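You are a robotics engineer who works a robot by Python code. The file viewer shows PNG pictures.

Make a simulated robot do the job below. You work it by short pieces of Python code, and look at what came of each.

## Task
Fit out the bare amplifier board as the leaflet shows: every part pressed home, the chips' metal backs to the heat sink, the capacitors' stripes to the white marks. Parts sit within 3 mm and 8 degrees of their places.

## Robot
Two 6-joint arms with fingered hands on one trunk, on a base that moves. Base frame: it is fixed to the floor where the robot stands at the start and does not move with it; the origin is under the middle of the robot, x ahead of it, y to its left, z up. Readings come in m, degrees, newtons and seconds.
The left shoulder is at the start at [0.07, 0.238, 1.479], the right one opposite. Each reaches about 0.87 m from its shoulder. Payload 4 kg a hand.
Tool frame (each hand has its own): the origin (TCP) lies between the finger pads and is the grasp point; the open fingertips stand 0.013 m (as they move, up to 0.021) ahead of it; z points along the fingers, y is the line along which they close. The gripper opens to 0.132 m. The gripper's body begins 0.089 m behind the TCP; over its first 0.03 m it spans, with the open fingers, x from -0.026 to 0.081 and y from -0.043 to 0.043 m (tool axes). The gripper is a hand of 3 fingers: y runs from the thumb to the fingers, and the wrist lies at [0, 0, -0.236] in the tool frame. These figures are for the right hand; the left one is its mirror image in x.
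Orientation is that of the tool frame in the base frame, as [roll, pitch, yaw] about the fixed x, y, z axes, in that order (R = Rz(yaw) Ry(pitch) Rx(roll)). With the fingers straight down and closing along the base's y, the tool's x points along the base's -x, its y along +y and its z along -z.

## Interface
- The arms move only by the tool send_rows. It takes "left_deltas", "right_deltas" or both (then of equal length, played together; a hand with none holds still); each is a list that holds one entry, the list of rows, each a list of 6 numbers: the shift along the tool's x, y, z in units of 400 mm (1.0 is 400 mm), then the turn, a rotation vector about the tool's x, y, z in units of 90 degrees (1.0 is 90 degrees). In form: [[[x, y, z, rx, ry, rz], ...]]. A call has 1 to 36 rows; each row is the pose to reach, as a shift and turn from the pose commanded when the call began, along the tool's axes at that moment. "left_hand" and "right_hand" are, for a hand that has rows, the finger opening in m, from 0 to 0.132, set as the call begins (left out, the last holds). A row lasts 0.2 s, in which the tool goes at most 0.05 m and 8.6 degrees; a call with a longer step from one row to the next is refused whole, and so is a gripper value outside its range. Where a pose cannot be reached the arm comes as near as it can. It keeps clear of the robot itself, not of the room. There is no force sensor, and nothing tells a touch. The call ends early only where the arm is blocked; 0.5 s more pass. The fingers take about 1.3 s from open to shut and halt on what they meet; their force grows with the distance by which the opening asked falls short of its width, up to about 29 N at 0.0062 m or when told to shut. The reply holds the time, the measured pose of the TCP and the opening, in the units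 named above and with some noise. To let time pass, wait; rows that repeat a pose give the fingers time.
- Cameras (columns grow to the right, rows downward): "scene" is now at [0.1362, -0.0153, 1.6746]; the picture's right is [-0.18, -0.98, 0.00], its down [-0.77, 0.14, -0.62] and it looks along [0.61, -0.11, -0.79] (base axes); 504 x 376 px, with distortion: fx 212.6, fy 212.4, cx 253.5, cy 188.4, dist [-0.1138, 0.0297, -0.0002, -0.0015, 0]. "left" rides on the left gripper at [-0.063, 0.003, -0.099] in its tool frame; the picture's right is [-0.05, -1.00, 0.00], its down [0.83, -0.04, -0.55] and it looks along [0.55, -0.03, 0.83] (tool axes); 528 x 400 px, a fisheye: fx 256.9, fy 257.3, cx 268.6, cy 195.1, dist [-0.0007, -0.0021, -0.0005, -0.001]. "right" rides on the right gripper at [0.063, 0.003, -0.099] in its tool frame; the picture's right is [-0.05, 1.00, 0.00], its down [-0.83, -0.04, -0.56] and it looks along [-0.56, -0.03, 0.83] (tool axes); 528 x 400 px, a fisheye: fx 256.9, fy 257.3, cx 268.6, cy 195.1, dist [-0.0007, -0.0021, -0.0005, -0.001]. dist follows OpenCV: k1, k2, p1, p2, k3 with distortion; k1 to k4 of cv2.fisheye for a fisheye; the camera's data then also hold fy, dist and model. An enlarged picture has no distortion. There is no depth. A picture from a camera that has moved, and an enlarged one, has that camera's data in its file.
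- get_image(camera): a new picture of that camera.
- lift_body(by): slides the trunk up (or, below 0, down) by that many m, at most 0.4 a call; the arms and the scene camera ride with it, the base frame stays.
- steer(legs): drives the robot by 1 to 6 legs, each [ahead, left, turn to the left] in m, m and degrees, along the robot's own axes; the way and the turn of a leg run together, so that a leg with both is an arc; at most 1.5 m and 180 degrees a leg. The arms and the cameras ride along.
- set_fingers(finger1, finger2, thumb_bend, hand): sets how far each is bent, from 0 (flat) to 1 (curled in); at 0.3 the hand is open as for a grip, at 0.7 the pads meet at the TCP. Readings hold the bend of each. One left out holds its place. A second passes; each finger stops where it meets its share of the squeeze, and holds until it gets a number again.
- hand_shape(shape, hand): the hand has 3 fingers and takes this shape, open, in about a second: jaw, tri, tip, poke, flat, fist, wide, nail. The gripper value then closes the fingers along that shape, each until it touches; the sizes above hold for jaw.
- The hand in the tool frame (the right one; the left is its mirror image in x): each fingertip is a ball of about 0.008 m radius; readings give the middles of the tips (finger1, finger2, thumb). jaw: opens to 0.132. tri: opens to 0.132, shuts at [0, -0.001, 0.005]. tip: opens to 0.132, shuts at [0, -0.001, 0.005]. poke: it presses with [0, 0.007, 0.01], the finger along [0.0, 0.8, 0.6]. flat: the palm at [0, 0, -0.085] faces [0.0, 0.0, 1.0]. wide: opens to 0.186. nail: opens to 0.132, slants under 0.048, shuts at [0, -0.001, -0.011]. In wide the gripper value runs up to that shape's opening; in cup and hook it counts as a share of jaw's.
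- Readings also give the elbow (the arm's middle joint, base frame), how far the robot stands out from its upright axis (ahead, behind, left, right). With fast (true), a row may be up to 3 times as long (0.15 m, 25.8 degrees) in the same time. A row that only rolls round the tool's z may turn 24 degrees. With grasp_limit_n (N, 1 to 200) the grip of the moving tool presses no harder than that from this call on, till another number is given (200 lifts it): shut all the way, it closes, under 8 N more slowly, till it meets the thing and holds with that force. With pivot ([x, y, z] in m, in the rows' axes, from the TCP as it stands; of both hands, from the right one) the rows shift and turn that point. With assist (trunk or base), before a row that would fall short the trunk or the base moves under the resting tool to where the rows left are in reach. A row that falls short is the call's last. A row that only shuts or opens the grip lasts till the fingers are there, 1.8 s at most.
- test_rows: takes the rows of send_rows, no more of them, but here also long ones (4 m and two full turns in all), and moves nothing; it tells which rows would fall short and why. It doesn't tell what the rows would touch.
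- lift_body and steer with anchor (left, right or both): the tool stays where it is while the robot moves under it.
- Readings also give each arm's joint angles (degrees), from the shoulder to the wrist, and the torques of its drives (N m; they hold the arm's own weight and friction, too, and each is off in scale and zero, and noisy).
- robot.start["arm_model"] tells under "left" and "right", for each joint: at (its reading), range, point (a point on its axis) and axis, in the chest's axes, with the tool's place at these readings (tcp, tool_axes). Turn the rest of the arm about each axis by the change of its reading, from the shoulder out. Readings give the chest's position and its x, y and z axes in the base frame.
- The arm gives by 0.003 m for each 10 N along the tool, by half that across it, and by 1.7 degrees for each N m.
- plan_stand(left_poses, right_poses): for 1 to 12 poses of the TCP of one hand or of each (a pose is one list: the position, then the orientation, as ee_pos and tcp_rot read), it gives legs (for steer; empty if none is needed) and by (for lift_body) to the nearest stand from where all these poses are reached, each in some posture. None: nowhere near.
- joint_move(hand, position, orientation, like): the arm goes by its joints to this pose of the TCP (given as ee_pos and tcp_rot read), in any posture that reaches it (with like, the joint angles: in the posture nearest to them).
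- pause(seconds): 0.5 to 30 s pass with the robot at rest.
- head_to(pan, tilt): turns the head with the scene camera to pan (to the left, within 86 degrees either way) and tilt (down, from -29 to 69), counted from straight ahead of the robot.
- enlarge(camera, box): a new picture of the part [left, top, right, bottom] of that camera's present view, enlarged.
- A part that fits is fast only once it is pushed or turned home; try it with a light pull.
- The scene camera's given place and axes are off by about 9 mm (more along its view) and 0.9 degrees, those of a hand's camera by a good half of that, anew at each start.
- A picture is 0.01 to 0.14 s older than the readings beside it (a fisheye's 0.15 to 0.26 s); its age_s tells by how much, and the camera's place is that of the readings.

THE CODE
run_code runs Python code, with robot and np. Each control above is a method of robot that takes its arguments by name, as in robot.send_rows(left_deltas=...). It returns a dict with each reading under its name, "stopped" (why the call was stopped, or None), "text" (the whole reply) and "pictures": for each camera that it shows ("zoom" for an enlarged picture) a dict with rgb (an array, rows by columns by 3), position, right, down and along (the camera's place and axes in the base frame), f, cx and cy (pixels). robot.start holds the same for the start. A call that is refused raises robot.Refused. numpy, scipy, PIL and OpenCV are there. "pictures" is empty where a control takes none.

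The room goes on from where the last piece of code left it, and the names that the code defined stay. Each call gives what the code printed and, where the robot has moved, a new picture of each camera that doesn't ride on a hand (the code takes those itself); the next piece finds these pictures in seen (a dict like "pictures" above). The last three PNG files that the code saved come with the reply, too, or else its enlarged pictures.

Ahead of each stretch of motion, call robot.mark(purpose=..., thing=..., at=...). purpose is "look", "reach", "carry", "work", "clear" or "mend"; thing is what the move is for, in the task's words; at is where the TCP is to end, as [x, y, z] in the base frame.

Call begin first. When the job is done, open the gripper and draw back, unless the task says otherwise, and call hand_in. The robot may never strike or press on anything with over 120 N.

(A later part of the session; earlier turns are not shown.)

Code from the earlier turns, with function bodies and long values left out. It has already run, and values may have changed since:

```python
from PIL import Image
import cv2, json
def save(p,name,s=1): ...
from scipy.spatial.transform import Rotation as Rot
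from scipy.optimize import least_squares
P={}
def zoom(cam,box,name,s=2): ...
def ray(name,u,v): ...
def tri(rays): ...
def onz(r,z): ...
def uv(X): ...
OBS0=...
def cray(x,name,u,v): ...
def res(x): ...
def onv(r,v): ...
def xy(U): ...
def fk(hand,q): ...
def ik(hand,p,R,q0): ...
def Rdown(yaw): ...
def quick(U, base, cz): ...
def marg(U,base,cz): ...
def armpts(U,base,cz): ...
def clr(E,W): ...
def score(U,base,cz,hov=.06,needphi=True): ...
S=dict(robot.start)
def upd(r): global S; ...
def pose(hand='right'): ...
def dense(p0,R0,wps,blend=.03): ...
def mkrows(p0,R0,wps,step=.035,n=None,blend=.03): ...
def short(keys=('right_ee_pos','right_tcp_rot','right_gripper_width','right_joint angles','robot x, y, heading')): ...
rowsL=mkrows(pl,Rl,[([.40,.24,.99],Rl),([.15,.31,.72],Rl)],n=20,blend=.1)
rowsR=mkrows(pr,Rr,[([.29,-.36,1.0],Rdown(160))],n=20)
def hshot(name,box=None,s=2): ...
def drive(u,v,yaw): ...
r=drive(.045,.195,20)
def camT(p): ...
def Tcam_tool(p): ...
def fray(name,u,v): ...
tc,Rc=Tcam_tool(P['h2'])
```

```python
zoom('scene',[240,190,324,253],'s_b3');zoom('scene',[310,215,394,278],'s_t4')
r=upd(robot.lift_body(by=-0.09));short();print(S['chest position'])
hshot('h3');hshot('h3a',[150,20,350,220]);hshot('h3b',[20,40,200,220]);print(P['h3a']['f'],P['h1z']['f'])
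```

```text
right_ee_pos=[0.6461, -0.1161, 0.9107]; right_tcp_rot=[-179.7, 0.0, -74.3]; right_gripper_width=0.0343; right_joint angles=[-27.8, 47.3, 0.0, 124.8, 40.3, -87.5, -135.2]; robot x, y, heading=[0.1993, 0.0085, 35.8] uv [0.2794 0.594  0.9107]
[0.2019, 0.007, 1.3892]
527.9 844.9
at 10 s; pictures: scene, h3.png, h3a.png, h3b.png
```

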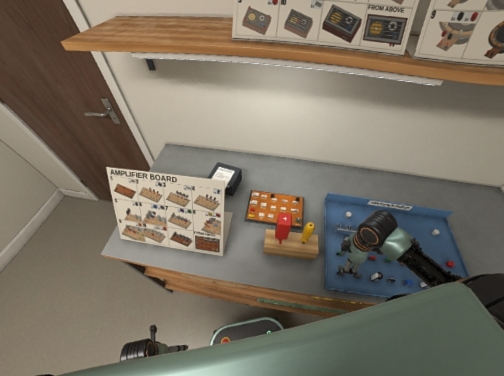

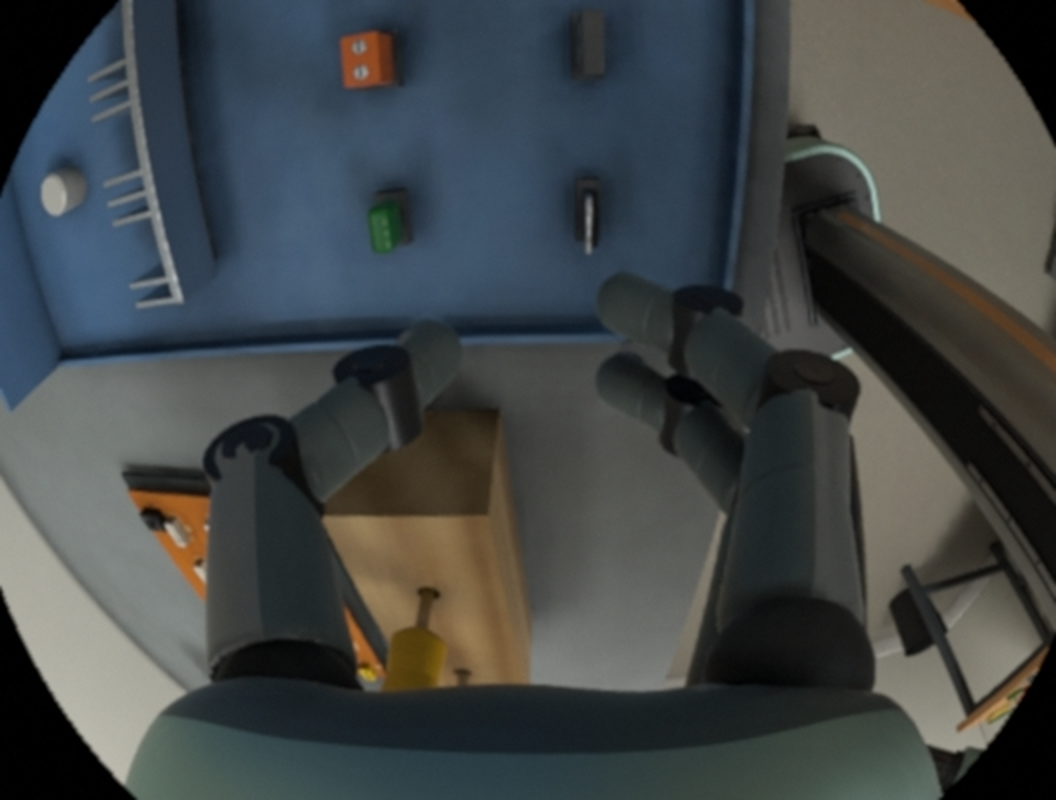

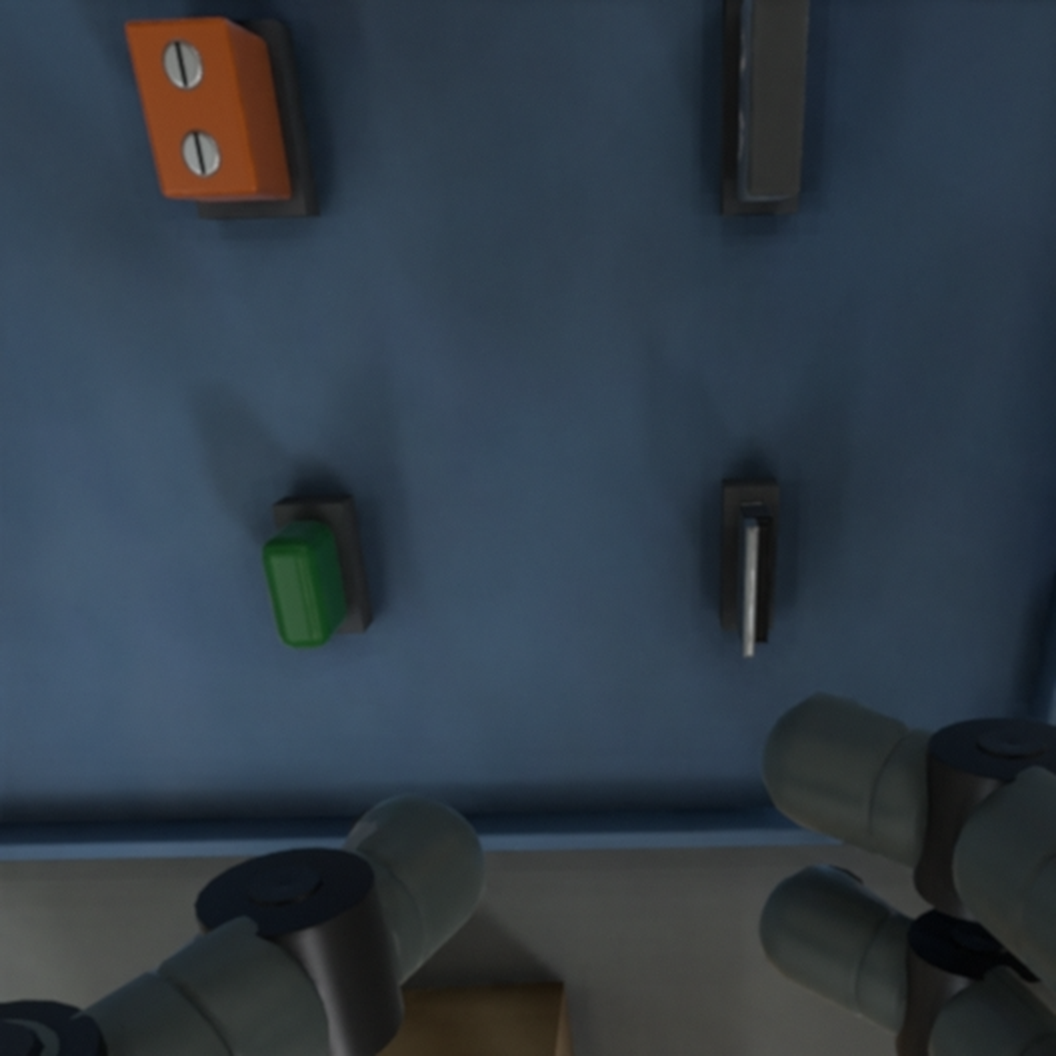

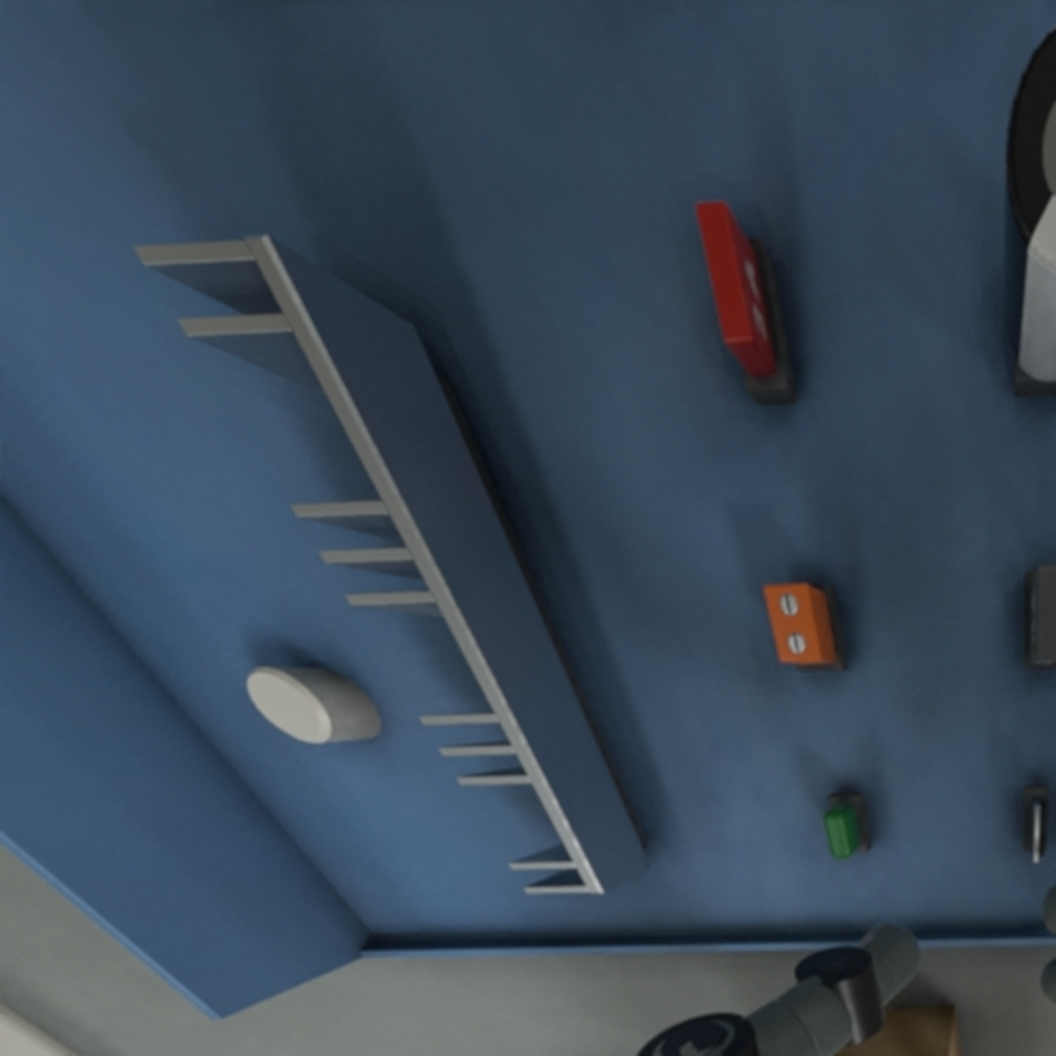

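```python
from scipy import ndimage as ndi
tcN=np.array([.0625,.0035,-.0995]);RcN=Rot.from_matrix(np.array([Tcam_tool(P[n])[1] for n in('h1','h2','h3')])).mean().as_matrix()
def toolpose_pic(p):
    o,C=camT(p);U_,_,V_=np.linalg.svd(C);C=U_@V_;R=C@RcN.T;return o-R@tcN,R
def big(name):
    p=P[name]
    if 'big' not in p: p['big']=cv2.resize(np.asarray(p['rgb']).astype(np.float32),None,fx=p['s'],fy=p['s'],interpolation=cv2.INTER_CUBIC)
    return p['big']
def edge(name,pt,n,w=6):
    im=big(name);t=np.arange(-w-3,w+3.01,.25);n=np.array(n,float)/np.linalg.norm(n);tt=np.array([-n[1],n[0]])
    prof=0
    for k in(-2,-1,0,1,2):
        q=np.array(pt)+t[:,None]*n+k*tt;prof=prof+np.array([ndi.map_coordinates(im[...,c],[q[:,1],q[:,0]],order=1,mode='nearest') for c in range(3)])
    g=np.linalg.norm(ndi.gaussian_filter1d(prof,4,axis=1,order=1),axis=0);g[np.abs(t)>w]=0
    return np.array(pt)+t[g.argmax()]*n
def cone(name,pts,c):
    e=[edge(name,p,np.array(p)-c) for p in pts];D=np.array([fray(name,*p) for p in e])
    a=np.linalg.lstsq(D,np.ones(len(D)),rcond=None)[0];ang=np.arccos(1/np.linalg.norm(a));a/=np.linalg.norm(a)
    return a,ang,D,np.degrees(np.arccos(D@a)-ang).std()
CON={'f1':cone('h1z',[(812,64),(790,82),(772,103),(760,126),(752,165),(755,195),(766,222),(790,250)],np.array([855,165])),
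'f2':cone('h1z',[(805,340),(785,355),(766,375),(753,398),(747,430),(751,460),(764,484),(788,510)],np.array([842,428])),
'th':cone('h1z',[(215,216),(240,228),(262,243),(282,264),(297,288),(306,315),(306,348),(298,380)],np.array([205,330])),
'f1o':cone('rf2',[(300,306),(275,311),(250,325),(231,345),(222,372),(225,398)],np.array([293,375])),
'f2o':cone('rf2',[(232,475),(212,481),(196,494),(186,510),(184,528)],np.array([243,530])),
'tho':cone('rf1',[(722,311),(750,311),(778,319),(803,336),(818,358),(822,385)],np.array([750,382]))}
TIP={'f1':[.012,.0248,.0047],'f2':[-.012,.0248,.0047],'th':[0,-.0257,.0037],'f1o':[.012,.074,.0047],'f2o':[-.012,.074,.0047],'tho':[0,-.075,.004]}
for k,(a,ang,D,e) in CON.items():
    d=RcN@a;L=np.linalg.norm(np.array(TIP[k])-tcN);print(k,'r',round(np.sin(ang)*L,4),'err',round(e,3),tcN+d*(TIP[k][0]-tcN[0])/d[0],tcN+d*L)
OB={'scrR':[('r2',425,499),('h2a',171,321),('h3a',182,64),('h2b',965,709),('h3b',789,605)],'scrL':[('r2',453,495),('h2a',181,396),('h3a',201,153),('h2b',968,737),('h3b',796,643)],
'sTL':[('r2',722,650),('h2b',807,929),('h3b',603,892),('l1',635,409)],'sTR':[('r2',316,718),('h2b',661,486),('h3b',268,236),('l1',1020,303)],
'sBR':[('r2',308,644),('h2b',717,522),('h3b',414,324)],'sBL':[('r2',692,574),('h2b',832,915),('h3b',648,866),('l1',569,441)],
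'knob':[('r2',565,761),('h2b',577,783),('h3b',289,705),('s_t1',288,241)],'tabL':[('r2',643,295),('h2a',656,853),('h3a',748,657)],'tabR':[('r2',574,308),('h2a',657,724),('h3a',751,520)],
'trayc':[('h2b',588,982),('h3b',370,938)],'trayt':[('h2b',500,1030),('h3b',218,1020)],'fin':[('h2b',577,492),('h3b',134,247)],'finL':[('h2b',749,930),('h3b',527,894)],
'yel':[('r3',551,346),('h2c',805,772),('l1',528,716),('s_tools',569,168)],'red':[('s_tools',361,208),('l1',282,823),('r3',827,388)],
'fuseTR':[('h2b',942,458),('h3b',724,203)],'oTL':[('h2a',146,432),('h3a',163,196)],'oTR':[('h2a',124,286),('h3a',126,21)],
'hold1':[('h2a',683,697),('h3a',779,484)],'hold2':[('h2a',634,698),('h3a',723,485)],'hold3':[('h2a',265,448),('h3a',317,214)],
'VOL':[('h2c',649,417),('l1',100,487)],'H2':[('h2c',310,270),('l1',250,37),('s_board',634,166)],'plateBR':[('h2c',226,175),('s_board',686,127)],
'A1':[('h2c',762,586),('l0',894,573),('s_board',282,521)],'O2':[('h2c',686,470),('l0',1027,497),('s_board',465,424)]}
for k in('cap top','block BL','block FL','block BR','block FLb','treble','IC3','board BL','board FL','relay','leaflet BR','stand back'):OB[k]=OBS0[k]
def view(n): return n[:2] if n[0]=='h' else ('r0' if P[n]['cam']=='right' else P[n]['cam'])
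VW=['h2','h3']
def he(x): return tcN+x[:3],Rot.from_rotvec(x[3:6]).as_matrix()@RcN
def wray(x,n,u,v):
    p=P[n];d=fray(n,u,v)
    if p['cam']!='right':
        i=6 if p['cam']=='scene' else 12;o,C=camT(p);return o+x[i:i+3],Rot.from_rotvec(x[i+3:i+6]).apply(C@d)
    t,R=toolpose_pic(p);tc,Rc=he(x);w=view(n)
    if w!='r0':
        j=24+6*VW.index(w);c=np.array([.2,0,0]);B=Rot.from_rotvec(x[21:24]).as_matrix();t=B@(t-c)+c+x[18:21]+x[j:j+3];R=Rot.from_rotvec(x[j+3:j+6]).as_matrix()@B@R
    return t+R@tc,R@Rc@d
def res(x,wf=1):
    out=[]
    for n,obs in OB.items():
        rs=[wray(x,*a) for a in obs];X,_=tri(rs)
        for (o,d),a in zip(rs,obs):
            w=X-o;out+=list(np.cross(w/np.linalg.norm(w),d)*P[a[0]]['f']*P[a[0]]['s']/2.)
    tc,Rc=he(x)
    for k,(a,ang,D,e) in CON.items(): out+=list(wf*np.cross(np.array(TIP[k])-tc,Rc@a)/.0007)
    sg=np.r_[[.005]*3,[.008]*3,[.008]*3,[.012]*3,[.006]*3,[.008]*3,.002,.002,.0003,.001,.001,.003,np.tile([.0004]*3+[.0012]*3,len(VW))]
    return np.r_[out,x/sg]
for wf in(0,1):
    sol=least_squares(res,np.zeros(36),loss='soft_l1',args=(wf,),x_scale=.003);x1=sol.x
    print('wf',wf,sol.cost);print(x1.reshape(-1,6)*[1000,1000,1000,57.3,57.3,57.3]);print('sd',np.sqrt(np.diag(np.linalg.inv(sol.jac.T@sol.jac)))[:6]*[1000,1000,1000,57.3,57.3,57.3])
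    tc,Rc=he(x1)
    for k,(a,ang,D,e) in CON.items(): d=Rc@a;print(k,tc+d*(TIP[k][0]-tc[0])/d[0],end=' ')
    print()
for n,obs in OB.items():
    X,e=tri([wray(x1,*a) for a in obs]);print(n,uv(X),max(e))
```

```text
f1 r 0.0072 err 0.019 [0.012  0.0225 0.0123] [0.0146 0.0215 0.0065]
f2 r 0.0073 err 0.022 [-0.012   0.0229  0.0144] [-0.0079  0.0218  0.0081]
th r 0.0084 err 0.032 [ 0.     -0.0275  0.013 ] [ 0.0039 -0.0255  0.006 ]
f1o r 0.0075 err 0.016 [0.012  0.0697 0.0116] [0.0132 0.0682 0.009 ]
f2o r 0.0073 err 0.005 [-0.012   0.0711  0.0146] [-0.0091  0.0685  0.0102]
tho r 0.0089 err 0.032 [ 0.     -0.0765  0.0133] [ 0.0031 -0.0725  0.0076]
wf 0 15.197563796434757
[[  0.6492   0.7724  -1.809    0.0008   0.2312  -0.2614]
 [ -5.2752  -1.6136   8.4266  -0.2793   1.1605  -0.6469]
 [ -2.8899  -3.7563 -17.701   -0.1081  -0.3411  -0.0642]
 [  0.4754  -0.0723  -0.0703   0.0045   0.0249  -0.0446]
 [  0.9829  -0.1553  -0.2306  -0.0178  -0.0316   0.0036]
 [ -0.741    0.1518   0.0796   0.0082   0.0079  -0.0112]]
sd [2.1158 2.2386 5.1105 0.1615 0.1467 0.3433]
f1 [0.012  0.024  0.0134] f2 [-0.012   0.0243  0.0147] th [ 0.     -0.0269  0.0132] f1o [0.012  0.0726 0.0132] f2o [-0.012   0.0735  0.0153] tho [ 0.     -0.0764  0.0131] 
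wf 1 17.320785007900238
[[  0.3787   1.8311 -10.8343   0.0087   0.2529  -0.2185]
 [ -4.2268  -1.4379  15.0614  -0.2783   1.1439  -0.665 ]
 [ -3.5132  -4.5301  -9.1318  -0.0975  -0.3583  -0.0753]
 [  0.7754   0.342   -0.0586  -0.0013   0.0244  -0.0254]
 [  1.0298  -0.1342  -0.2719  -0.0143  -0.0282   0.0028]
 [ -0.6737   0.1503   0.1288   0.0065   0.0041  -0.012 ]]
sd [0.5676 0.5852 0.7517 0.1502 0.1322 0.2315]
f1 [0.012  0.0249 0.0038] f2 [-0.012   0.0252  0.0054] th [ 0.     -0.0258  0.0038] f1o [0.012  0.0732 0.0035] f2o [-0.012   0.0742  0.0059] tho [ 0.     -0.0752  0.0037] 
scrR [0.365  0.6487 0.8474] 0.0002
scrL [0.3559 0.6488 0.8479] 0.0003
sTL [0.2848 0.7349 0.862 ] 0.0007
sTR [0.4239 0.7333 0.8614] 0.0003
sBR [0.4242 0.7333 0.8331] 0.0003
sBL [0.2849 0.7361 0.8325] 0.001
knob [0.346  0.8301 0.8382] 0.0004
tabL [0.2878 0.5755 0.8528] 0.0005
tabR [0.3079 0.5754 0.8517] 0.0006
trayc [0.2494 0.8998 0.8195] 0.0005
trayt [0.2466 0.8907 0.8818] 0.0003
fin [0.4235 0.761  0.862 ] 0.0002
finL [0.2848 0.764  0.8606] 0.0
yel [0.1449 0.6497 1.0162] 0.0004
red [0.0621 0.6422 1.0463] 0.0002
fuseTR [0.4314 0.6442 0.8472] 0.0003
oTL [0.3516 0.6549 0.8482] 0.0
oTR [0.3696 0.655  0.8465] 0.0
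hold1 [0.3097 0.5693 0.8317] 0.0001
hold2 [0.3092 0.5782 0.8273] 0.0001
hold3 [0.3496 0.6411 0.8229] 0.0001
VOL [0.0589 0.763  0.8518] 0.0
H2 [0.1242 0.8647 0.8429] 0.0006
plateBR [0.1536 0.8911 0.8269] 0.0001
A1 [-0.0591  0.7492  0.8423] 0.0004
O2 [0.0187 0.7626 0.843 ] 0.0005
cap top [0.4225 0.573  0.8704] 0.0002
block BL [0.0083 0.6766 0.89  ] 0.0004
block FL [0.0111 0.608  0.8899] 0.0003
block BR [0.1991 0.6842 0.8877] 0.0001
block FLb [0.0114 0.6075 0.8201] 0.0002
treble [0.131  0.7631 0.8519] 0.0003
IC3 [0.1146 0.8483 0.8414] 0.0002
board BL [-0.078   0.8825  0.8349] 0.0003
board FL [-0.0768  0.7376  0.8355] 0.0006
relay [-0.0176  0.8122  0.8428] 0.0004
leaflet BR [-0.1373  0.5714  0.8252] 0.0002
stand back [-0.1404  0.7621  0.8234] 0.0001
at 10 s; pictures: none, as the robot has not moved
```

```python
TC,RC=he(x1)
def wr(n,u,v):
    p=P[n]
    if p['cam']!='right' or view(n) in('r0','h2','h3'): return wray(x1,n,u,v)
    t,R=toolpose_pic(p);return t+R@TC,R@RC@fray(n,u,v)
def uvr(n,u,v):
    o,d=wr(n,u,v);return uv(o),uv(d)
def at(n,u,v,ax,val):
    o,d=uvr(n,u,v);i='uvz'.index(ax);return o+d*(val-o[i])/d[i]
def crop(n,box,k,out):
    im=Image.fromarray(np.clip(big(n),0,255).astype(np.uint8)).crop(box);im=im.resize((im.width*k,im.height*k),Image.BICUBIC)
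    a=np.asarray(im).astype(float);a=255*(a/255)**.6;Image.fromarray(a.astype(np.uint8)).save(out)
hshot('h3c',[262,72,326,136]);print(P['h3c']['f'])
crop('h3c',(0,0,1056,1056),1,'a.png');crop('r2',(520,190,680,330),6,'b.png')
zoom('scene',[340,240,404,288],'s_t5')
```

```text
1792.2
at 10 s; pictures: a.png, b.png, s_t5.png
```

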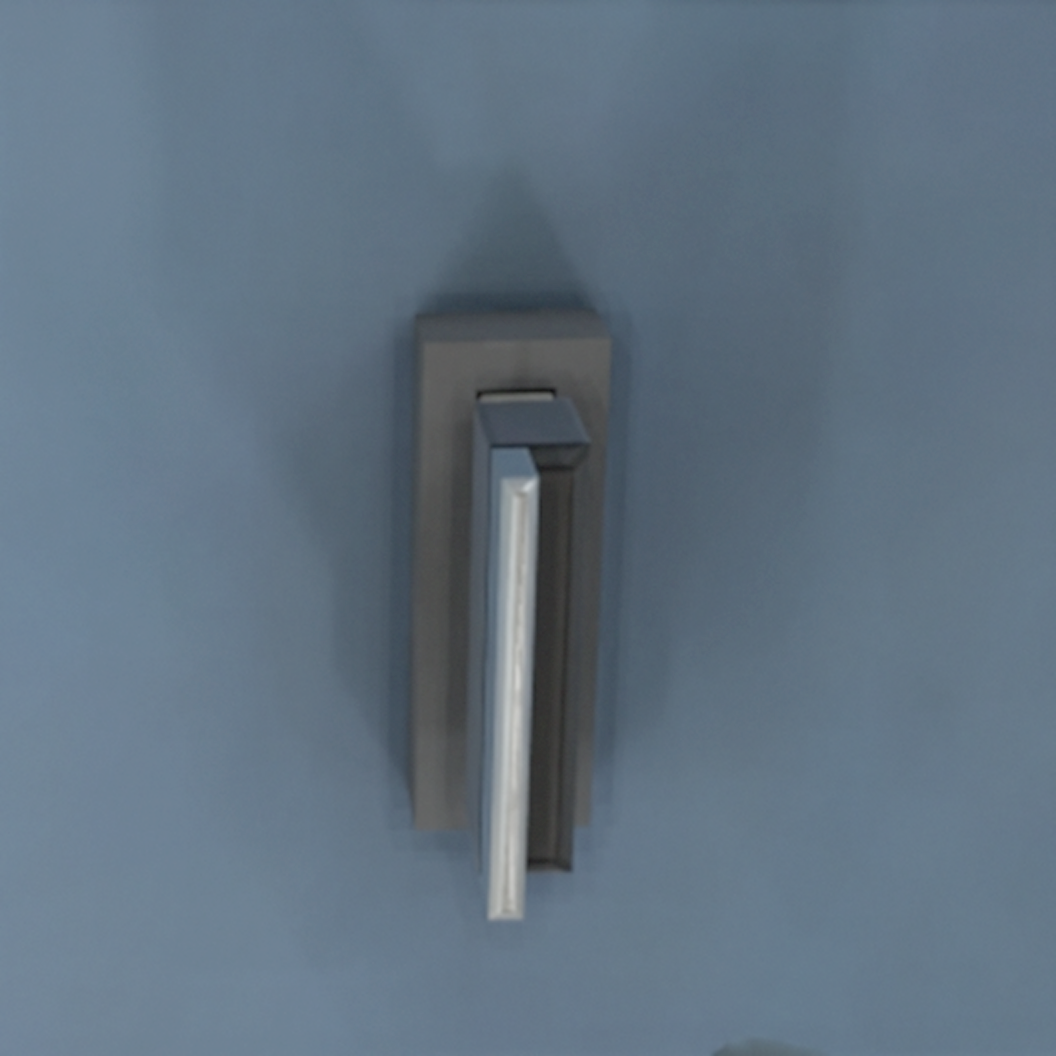

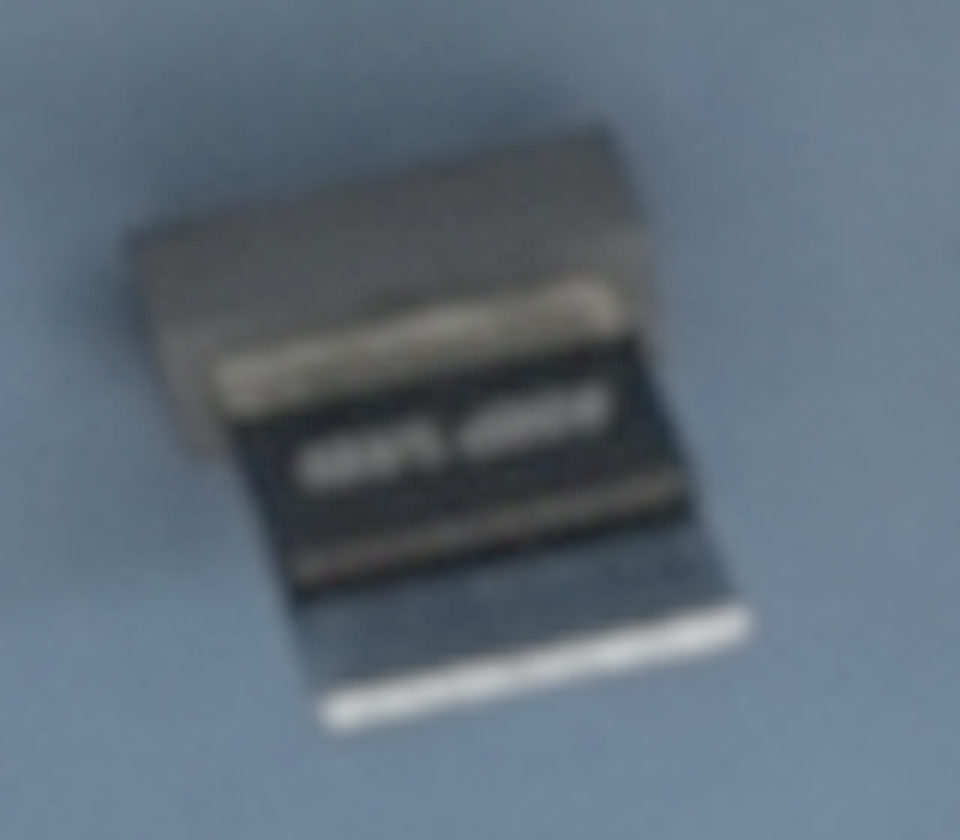

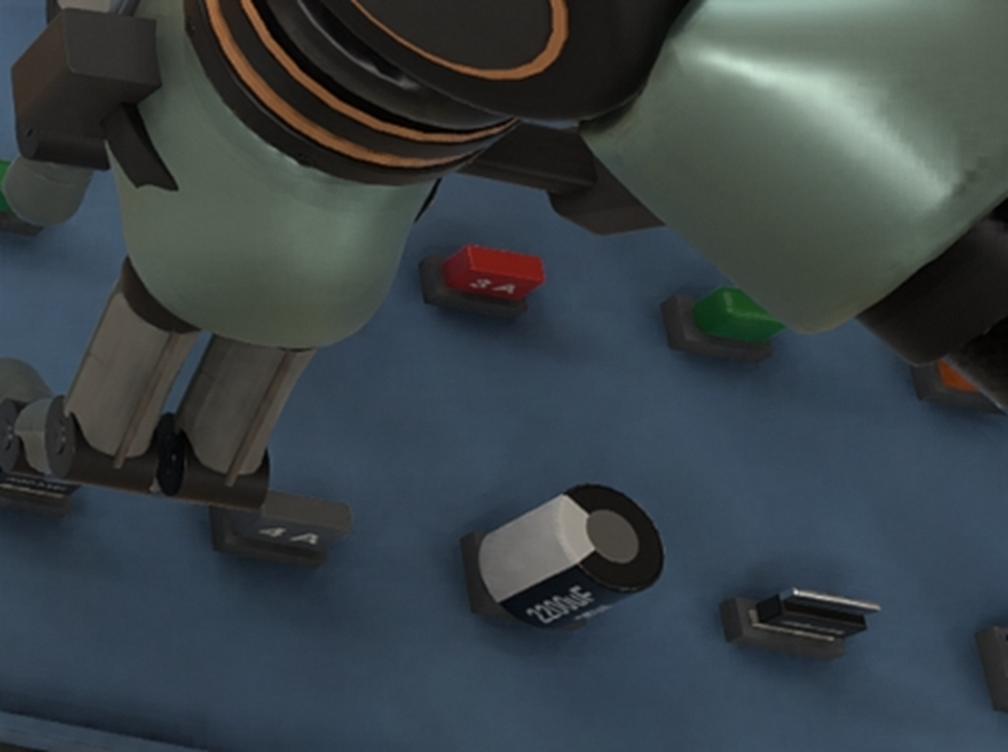

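```python
c=lambda x,y:(520+(x+.5)/6-.5,190+(y+.5)/6-.5)
for n,x,y,v in[('body bot R',228,420,.5716),('body bot L',640,335,.5716),('body top R',290,580,.5716),('body top L',690,490,.5716),('tab R',322,718,.5754),('tab L',752,620,.5754),('hold bot R',128,238,.5692),('hold bot L',605,122,.5692),('hold top R',165,345,.5692),('hold top L',645,230,.5692)]:
    print(n,at('r2',*c(x,y),'v',v))
for n,x,y,z in[('tab R back',501,479,.852),('tab R fr',538,478,.852),('tab L back',488,919,.852),('tab L fr',523,919,.852),('body R fr',589,443,.8445),('body R back',491,445,.8445),('body L fr',572,871,.8445),('hold Rb',423,342,.829),('hold Rf',611,339,.829),('hold Lb',414,829,.829),('hold Lf',590,825,.829),('slot b',476,391,.829),('slot f',556,390,.829)]:
    print(n,at('h3c',x,y,'z',z))
t,R=toolpose_pic(P['h3c']);print(uv(t),Rot.from_matrix(R).as_euler('xyz',degrees=True))
```

```text
body bot R [0.3075 0.5716 0.8355]
body bot L [0.2879 0.5716 0.8362]
body top R [0.3072 0.5716 0.8469]
body top L [0.2885 0.5716 0.8469]
tab R [0.3076 0.5754 0.8522]
tab L [0.2876 0.5754 0.8521]
hold bot R [0.3094 0.5692 0.8241]
hold bot L [0.2859 0.5692 0.8238]
hold top R [0.3094 0.5692 0.832 ]
hold top L [0.2862 0.5692 0.8318]
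tab R back [0.3073 0.576  0.852 ]
tab R fr [0.3073 0.5744 0.852 ]
tab L back [0.2873 0.5762 0.852 ]
tab L fr [0.2872 0.5746 0.852 ]
body R fr [0.3072 0.5713 0.8445]
body R back [0.3073 0.5759 0.8445]
body L fr [0.2871 0.5715 0.8445]
hold Rb [0.3091 0.5781 0.829 ]
hold Rf [0.3089 0.5687 0.829 ]
hold Lb [0.2847 0.5784 0.829 ]
hold Lf [0.2846 0.569  0.829 ]
slot b [0.3067 0.5754 0.829 ]
slot f [0.3066 0.5714 0.829 ]
[0.2806 0.5948 0.911 ] [-179.6417   -0.1067  -74.2977]
at 10 s; pictures: none, as the robot has not moved
```

```python
hshot('h3d',[150,20,350,220]);hshot('h3e',[20,40,200,220])
for n in('h1','h1z','h2','h2a','h2b','h2c','h3','h3a','h3b','h3c','h3d','h3e'):
    t,R=toolpose_pic(P[n]);print(n,uv(t),Rot.from_matrix(R).as_euler('xyz',degrees=True),P[n]['age_s'])
for a,b in(('h3a','h3d'),('h3b','h3e')):
    g=lambda n:cv2.cvtColor(big(n),cv2.COLOR_RGB2GRAY)[:650]
    print(cv2.phaseCorrelate(g(a),g(b)),P[a]['cx'],P[b]['cx'])
Image.new('RGB',(8,8)).save('z.png')
import os
for f in('h3d.png','h3e.png','z.png'):os.remove(f)
```

```text
h1 [0.4227 0.1869 1.0007] [-179.7917    0.0135 -110.0513] 0.22
h1z [0.4227 0.1869 1.0007] [-179.7917    0.0135 -110.0513] 0.22
h2 [0.2797 0.5928 1.0013] [-179.6665   -0.0069  -74.2511] 0.198
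h2a [0.2797 0.5928 1.0013] [-179.6665   -0.0069  -74.2511] 0.198
h2b [0.2797 0.5928 1.0013] [-179.6665   -0.0069  -74.2511] 0.198
h2c [0.2797 0.5928 1.0013] [-179.6665   -0.0069  -74.2511] 0.198
h3 [0.2806 0.5948 0.911 ] [-179.6417   -0.1067  -74.2977] 0.212
h3a [0.2806 0.5948 0.911 ] [-179.6417   -0.1067  -74.2977] 0.212
h3b [0.2806 0.5948 0.911 ] [-179.6417   -0.1067  -74.2977] 0.212
h3c [0.2806 0.5948 0.911 ] [-179.6417   -0.1067  -74.2977] 0.212
h3d [0.2806 0.5948 0.911 ] [-179.6417   -0.1067  -74.2977] 0.212
h3e [0.2806 0.5948 0.911 ] [-179.6417   -0.1067  -74.2977] 0.212
((0.006221532574386401, 0.5117673509785163), 0.9192367614829818) 319.8 319.8
((0.00949129971934326, 0.49481159362619564), 0.9035909911104681) 493.9 493.9
at 10 s; pictures: 063_zoom.png, 064_zoom.png
```

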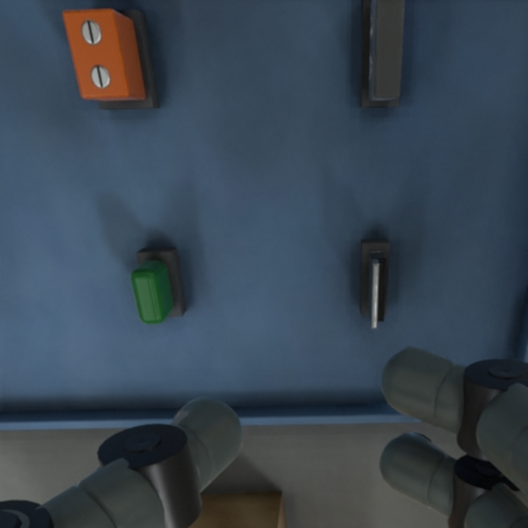

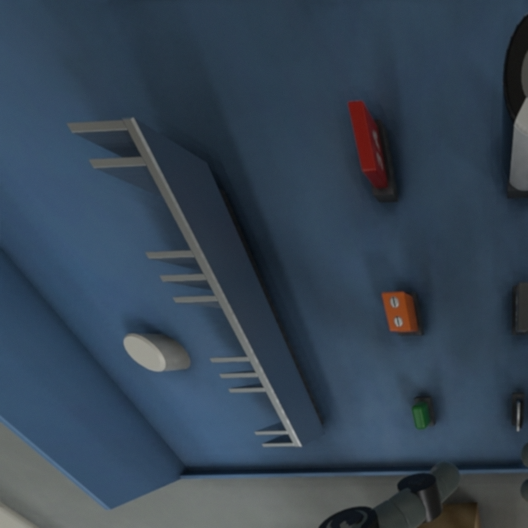

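```python
from PIL import ImageDraw
Mu=np.array([uv(e) for e in np.eye(3)]).T   # world -> uvz
def Rt(yaw=0.,tilt=0.):
    # thumb on the far side; yaw CCW from the table's axes; tilt>0 leans the hand toward the robot
    return Rot.from_rotvec(xy([1,0,0])*np.radians(tilt)).as_matrix()@Rdown(195+yaw)
def now():
    p=robot.get_image(camera='right')['pictures']['right'];return toolpose_pic(p)
def ang(R):
    # yaw, tilt about u, tilt about v of the tool relative to Rt(0)
    r=Mu@Rot.from_matrix(R@Rt().T).as_rotvec();return np.degrees([r[2],r[0],r[1]])
def go(wps,grip=None,step=.035,n=None,blend=.03,hold=1,limit=None,test=False,tail=None):
    p0,R0=now();W=[(xy(w[0]),w[1]) for w in wps];rows=mkrows(p0,R0,W,step,n,blend);rows+=[rows[-1]]*hold
    if test: return robot.test_rows(right_deltas=[rows])['text']
    kw={}
    if grip is not None: kw['right_hand']=float(grip)
    if limit is not None: kw['grasp_limit_n']=limit
    r=upd(robot.send_rows(right_deltas=[rows],**kw));state();return r
def state():
    t,R=now();print('tcp',uv(t),'ang',ang(R).round(2),'w',S['right_gripper_width'],'q',S['right_joint angles'])
def proj(n,U):
    p=P[n];t,R=toolpose_pic(p);X=(np.atleast_2d(U)@Mu-(t+R@TC))@(R@RC);s=p['s']
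    return np.c_[(X[:,0]/X[:,2]*p['f']+p['cx']+.5)*s-.5,(X[:,1]/X[:,2]*p['f']+p['cy']+.5)*s-.5]
def tool2px(X):
    d=RC.T@(np.array(X)-TC);K=np.array([[256.9,0,268.6],[0,257.3,195.1],[0,0,1]])
    return cv2.fisheye.distortPoints(np.array([[d[:2]/d[2]]]),K,np.array([-0.0007,-0.0021,-0.0005,-0.001]))[0,0]
def look(n,U=None,X=None,half=42,s=2,g=.65):
    if X is None: t,R=now();X=R.T@(xy(U)-t)
    c=tool2px(X);c=np.clip(c,[half,half],[528-half,400-half]);hshot(n,[c[0]-half,c[1]-half,c[0]+half,c[1]+half],s);show(n,g=g);return P[n]
def boxl(c,d,z0,z1,yaw=0):
    a=np.radians(yaw);A=np.array([[np.cos(a),-np.sin(a)],[np.sin(a),np.cos(a)]]);q=[np.array(c[:2])+A@(np.array(k)*d[:2]/2) for k in((-1,-1),(1,-1),(1,1),(-1,1))]
    L=[]
    for i in range(4):
        L.append([[*q[i],z1],[*q[(i+1)%4],z1]])
        if z0!=z1: L+=[[[*q[i],z0],[*q[(i+1)%4],z0]],[[*q[i],z0],[*q[i],z1]]]
    return L
def show(n,lines=(),g=.65,out=None):
    a=255*(np.clip(big(n),0,255)/255)**g;im=Image.fromarray(a.astype(np.uint8));d=ImageDraw.Draw(im)
    for k,L in enumerate(lines):
        for l in L: d.line([tuple(x) for x in proj(n,np.array(l,float))],fill=[(255,0,0),(0,255,0),(255,255,0),(255,0,255)][k%4],width=1)
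    im.save(out or n+'.png')
cA=np.array([.2974,.5737])
robot.mark(purpose='reach',thing='first chip',at=[float(a) for a in xy([*cA,.846])])
go([([cA[0],cA[1]-.0004,.885],Rt(-.6)),([cA[0],cA[1]-.0004,.864],Rt(-.6))],step=.015,blend=.015,grip=.024,hold=2)
look('c1',[*cA,.848],half=50)
show('c1',[boxl(cA,np.array([.02,.0046]),.8355,.8455,-.6),boxl(cA+[0,.0015],np.array([.02,.0016]),.852,.852,-.6)])
print(S['right_fingertips'])
```

```text
tcp [0.2963 0.5726 0.8657] ang [-0.57 -0.25 -0.03] w 0.0228 q [-32.4, 42.7, 0.0, 119.7, 35.5, -81.3, -138.9]
[[0.0123, 0.0193, 0.0049], [-0.0116, 0.0202, 0.0047], [-0.0013, -0.0205, 0.0043]]
at 12 s; pictures: scene, c1.png
```

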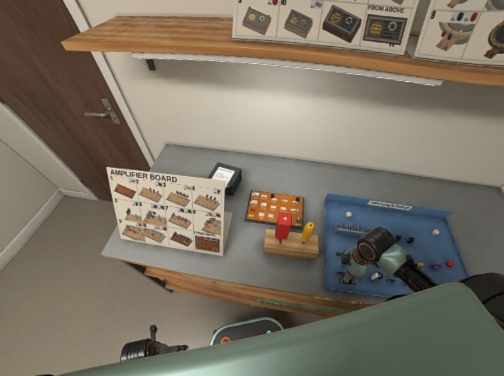

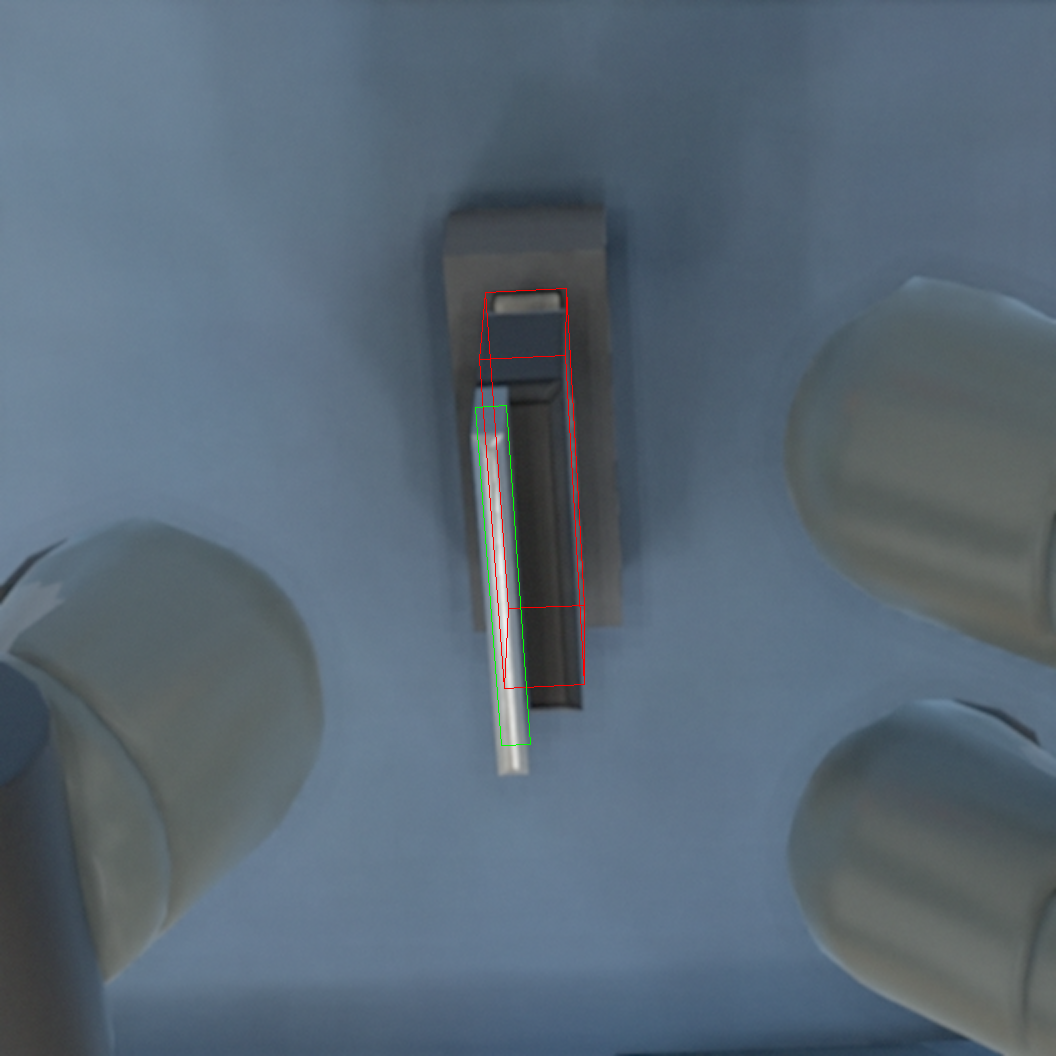

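```python
hshot('h4a',[130,0,350,220]);hshot('h4b',[10,60,190,240]);show('h4a');show('h4b')
print(S['right_ee_pos'],S['right_tcp_rot'],uv(np.array(S['right_ee_pos'])),S['chest position'],S['chest axes'])
```

```text
[0.629, -0.1376, 0.8631] [179.8, 0.0, -75.5] [0.2957 0.572  0.8631] [0.2019, 0.0069, 1.3892] [[0.8123, 0.5833, -0.0003], [-0.5833, 0.8123, 0.0005], [0.0005, -0.0003, 1.0]]
at 12 s; pictures: h4a.png, h4b.png
```

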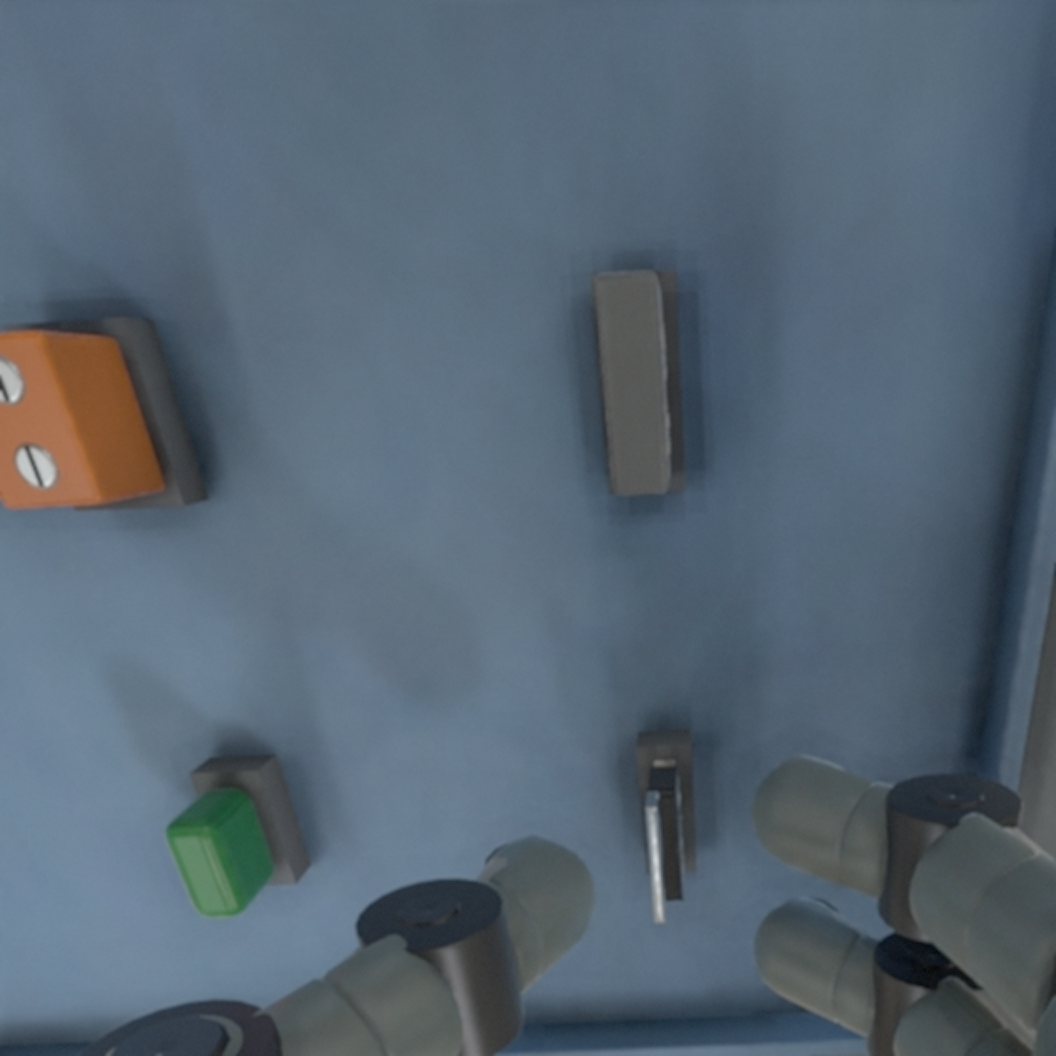

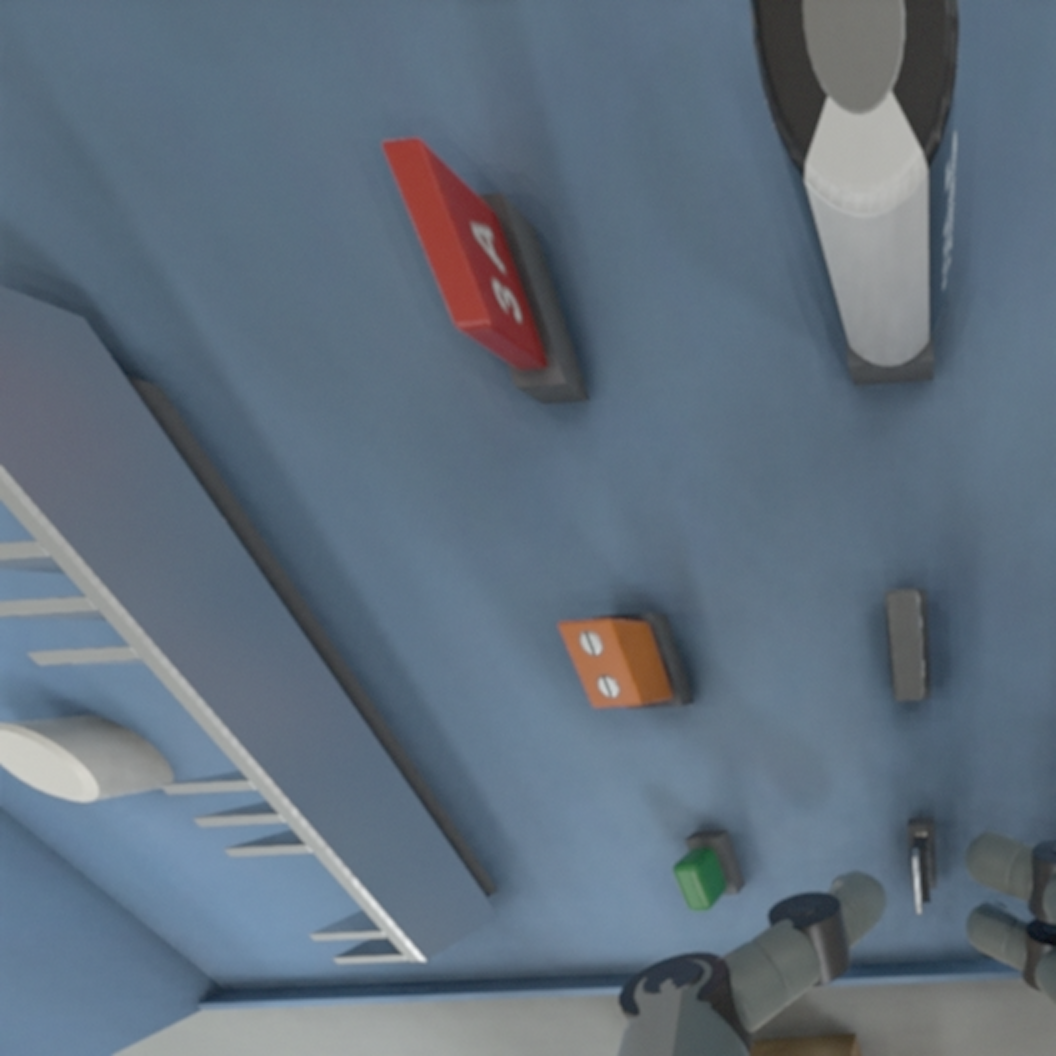

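```python
P['h4c']=P['c1']
add={'scrR':[('h4b',592,644)],'scrL':[('h4a',37,466),('h4b',609,687)],'sTL':[('h4b',426,961)],'sBR':[('h4b',85,317)],'sBL':[('h4b',494,916)],'tabL':[('h4c',513,774),('h4a',659,922)],'tabR':[('h4c',487,437)],
'trayc':[('h4b',213,988)],'finL':[('h4b',337,964)],'fuseTR':[('h4b',419,140)],'oTL':[('h4a',6,507),('h4b',594,707)],'oTR':[('h4b',558,622)],'hold1':[('h4c',606,251)],'hold2':[('h4c',445,255)],'hold3':[('h4a',206,498)]}
for k,v in add.items():OB[k]=OB[k]+v
OB['tabR']+=[('h3c',519,479)];OB['tabL']+=[('h3c',505,919)];OB['hold1']=[('h2a',683,702),('h3c',611,339),('h4c',606,251)];OB['hold2']=[('h2a',635,703),('h3c',423,342),('h4c',445,255)]
OB['brR']=[('h2a',698,249),('h4a',657,270)];OB['brL']=[('h2a',694,434),('h3a',798,199),('h4a',668,493)];OB['gh']=[('h2a',297,838),('h3a',370,624),('h4a',309,863)];OB['fuseTL']=[('h2b',957,548),('h3b',750,340),('h4b',490,323)]
VW=['h2','h3','h4']
def res(x,wf=1):
    out=[]
    for n,obs in OB.items():
        rs=[wray(x,*a) for a in obs];X,_=tri(rs)
        for (o,d),a in zip(rs,obs):
            w=X-o;out+=list(np.cross(w/np.linalg.norm(w),d)*min(P[a[0]]['f'],900)*P[a[0]]['s']/2.)
    tc,Rc=he(x)
    for k,(a,ang_,D,e) in CON.items(): out+=list(wf*np.cross(np.array(TIP[k])-tc,Rc@a)/.0007)
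    sg=np.r_[[.005]*3,[.008]*3,[.008]*3,[.012]*3,[.006]*3,[.008]*3,.002,.002,.0008,.001,.001,.003,np.tile([.001]*3+[.0015]*3,len(VW))]
    return np.r_[out,x/sg]
sol=least_squares(res,np.r_[x1,np.zeros(6)],loss='soft_l1',x_scale=.003);x1=sol.x;print(sol.cost);print(x1.reshape(-1,6)*[1000,1000,1000,57.3,57.3,57.3])
for j,n in enumerate(('h2a','h3a','h4a')):
    t,R=toolpose_pic(P[n]);c=np.array([.2,0,0]);B=Rot.from_rotvec(x1[21:24]).as_matrix();tt=B@(t-c)+c+x1[18:21]+x1[24+6*j:27+6*j]
    print(n,'BA',uv(tt),'pic',uv(t),'ee',uv(np.array(P[n]['S']['right_ee_pos'])))
    s=P[n]['S'];a,B,_=fk('right',s['right_joint angles']);CA=np.array(s['chest axes']).T;print('    fk',uv(np.array(s['chest position'])+CA@a))
for n,obs in list(OB.items()):
    if any(a[0][:2]=='h4' for a in obs): X,e=tri([wray(x1,*a) for a in obs]);print(n,uv(X),max(e))
```

```text
25.767407387029955
[[  0.4373   1.961  -10.7142   0.0436   0.199   -0.2276]
 [ -3.675   -2.0108  11.8241  -0.3097   1.1001  -0.6872]
 [ -4.833   -6.2496  -9.4583  -0.1764  -0.3441  -0.1139]
 [ -0.36    -0.4768  -0.3332   0.0101  -0.0007  -0.0068]
 [  1.2979  -0.0777  -0.4589  -0.0205  -0.0166   0.0099]
 [ -0.4596   0.3454   0.6744   0.0219  -0.0188  -0.0254]
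 [ -0.5225  -0.3919  -0.7957  -0.0001   0.0053   0.022 ]]
h2a BA [0.2807 0.5934 1.0005] pic [0.2797 0.5928 1.0013] ee [0.2797 0.5928 1.0013]
    fk [0.2806 0.5891 1.0019]
h3a BA [0.2807 0.5939 0.9113] pic [0.2806 0.5948 0.911 ] ee [0.2794 0.594  0.9107]
    fk [0.2803 0.5923 0.9121]
h4a BA [0.2971 0.5715 0.8645] pic [0.2963 0.5726 0.8657] ee [0.2957 0.572  0.8631]
    fk [0.2966 0.5697 0.8649]
scrR [0.365  0.6469 0.8493] 0.0003
scrL [0.356  0.647  0.8496] 0.0003
sTL [0.2852 0.7326 0.8634] 0.0006
sBR [0.4238 0.7309 0.8348] 0.0004
sBL [0.2853 0.7337 0.8346] 0.0008
tabL [0.2882 0.5742 0.8542] 0.0003
tabR [0.3081 0.574  0.8535] 0.0008
trayc [0.2516 0.8915 0.8255] 0.0008
finL [0.2857 0.7606 0.8633] 0.0003
fuseTR [0.4311 0.6426 0.8482] 0.0003
oTL [0.3518 0.6532 0.8491] 0.0001
oTR [0.3695 0.6529 0.8492] 0.0001
hold1 [0.3093 0.5679 0.8318] 0.0003
hold2 [0.3094 0.5769 0.8315] 0.0002
hold3 [0.3497 0.6394 0.8247] 0.0001
brR [0.3707 0.5683 0.8511] 0.0
brL [0.3485 0.5685 0.8498] 0.0002
gh [0.2864 0.6431 0.8222] 0.0003
fuseTL [0.4106 0.6408 0.8523] 0.0013
at 12 s; pictures: none, as the robot has not moved
```

```python
TC,RC=he(x1)
CU=np.array([.2967,.5715,.8645]);CR=Rt(-.6,-.1);HIST=[]
def meas():
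    t,R=now();e,Re=pose();return (uv(t)+uv(e))/2,Rot.from_matrix([R,Re]).mean().as_matrix()
def state():
    m,R=meas();HIST.append((CU.copy(),m));print('cmd',CU,'meas-cmd mm',((m-CU)*1000).round(1),'ang',ang(R).round(2),'w',S['right_gripper_width'],'q',S['right_joint angles'],'t',S['clock'])
def go(wps,grip=None,step=.035,n=None,blend=.03,hold=1,limit=None,test=False,quiet=False,pre=0):
    global CU,CR
    W=[];R=CR
    for w in wps:
        if len(w)==2: U,R=w
        else: U=w
        W.append((xy(U),R))
    rows=mkrows(xy(CU),CR,W,step,n,blend);rows=[[0.]*6]*pre+rows+[rows[-1]]*hold
    if test: return robot.test_rows(right_deltas=[rows])['text']
    kw={}
    if grip is not None: kw['right_hand']=float(grip)
    if limit is not None: kw['grasp_limit_n']=limit
    r=upd(robot.send_rows(right_deltas=[rows],**kw));CU=uv(W[-1][0]);CR=R
    if not quiet: state()
    return r
def grip(w,limit=None,n=1):
    kw={} if limit is None else {'grasp_limit_n':limit}
    r=upd(robot.send_rows(right_deltas=[[[0.]*6]*n],right_hand=float(w),**kw));state();print('tips',S['right_fingertips'],S['right_bend']);return r
def mark(p,t,U): robot.mark(purpose=p,thing=t,at=[round(float(a),4) for a in xy(U)])
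def tlook(n,X=(0,0,.012),half=50,s=1.5,g=.65): return look(n,X=X,half=half,s=s,g=g)
go([CU+[.001,.0007,-.008],CU+[.001,.0007,-.0167]],step=.006,blend=.005)
tlook('c2')
r=grip(0);print(r['text'][:0])
tlook('c3')
```

```text
cmd [0.2977 0.5722 0.8478] meas-cmd mm [ 0.4  1.9 -0.8] ang [-0.56 -0.28 -0.07] w 0.0228 q [-31.4, 39.3, 0.0, 116.4, 33.4, -80.4, -142.2] t 12.9
cmd [0.2977 0.5722 0.8478] meas-cmd mm [ 0.9  1.8 -1.1] ang [-0.46 -0.44 -0.19] w 0.0001 q [-31.4, 39.3, 0.0, 116.4, 33.4, -80.4, -142.3] t 14.6
tips [[0.0115, 0.0071, 0.0044], [-0.0121, 0.007, 0.005], [-0.0004, -0.007, 0.0024]] [0.71, 0.7, 0.71]
at 15 s; pictures: scene, c2.png, c3.png
```

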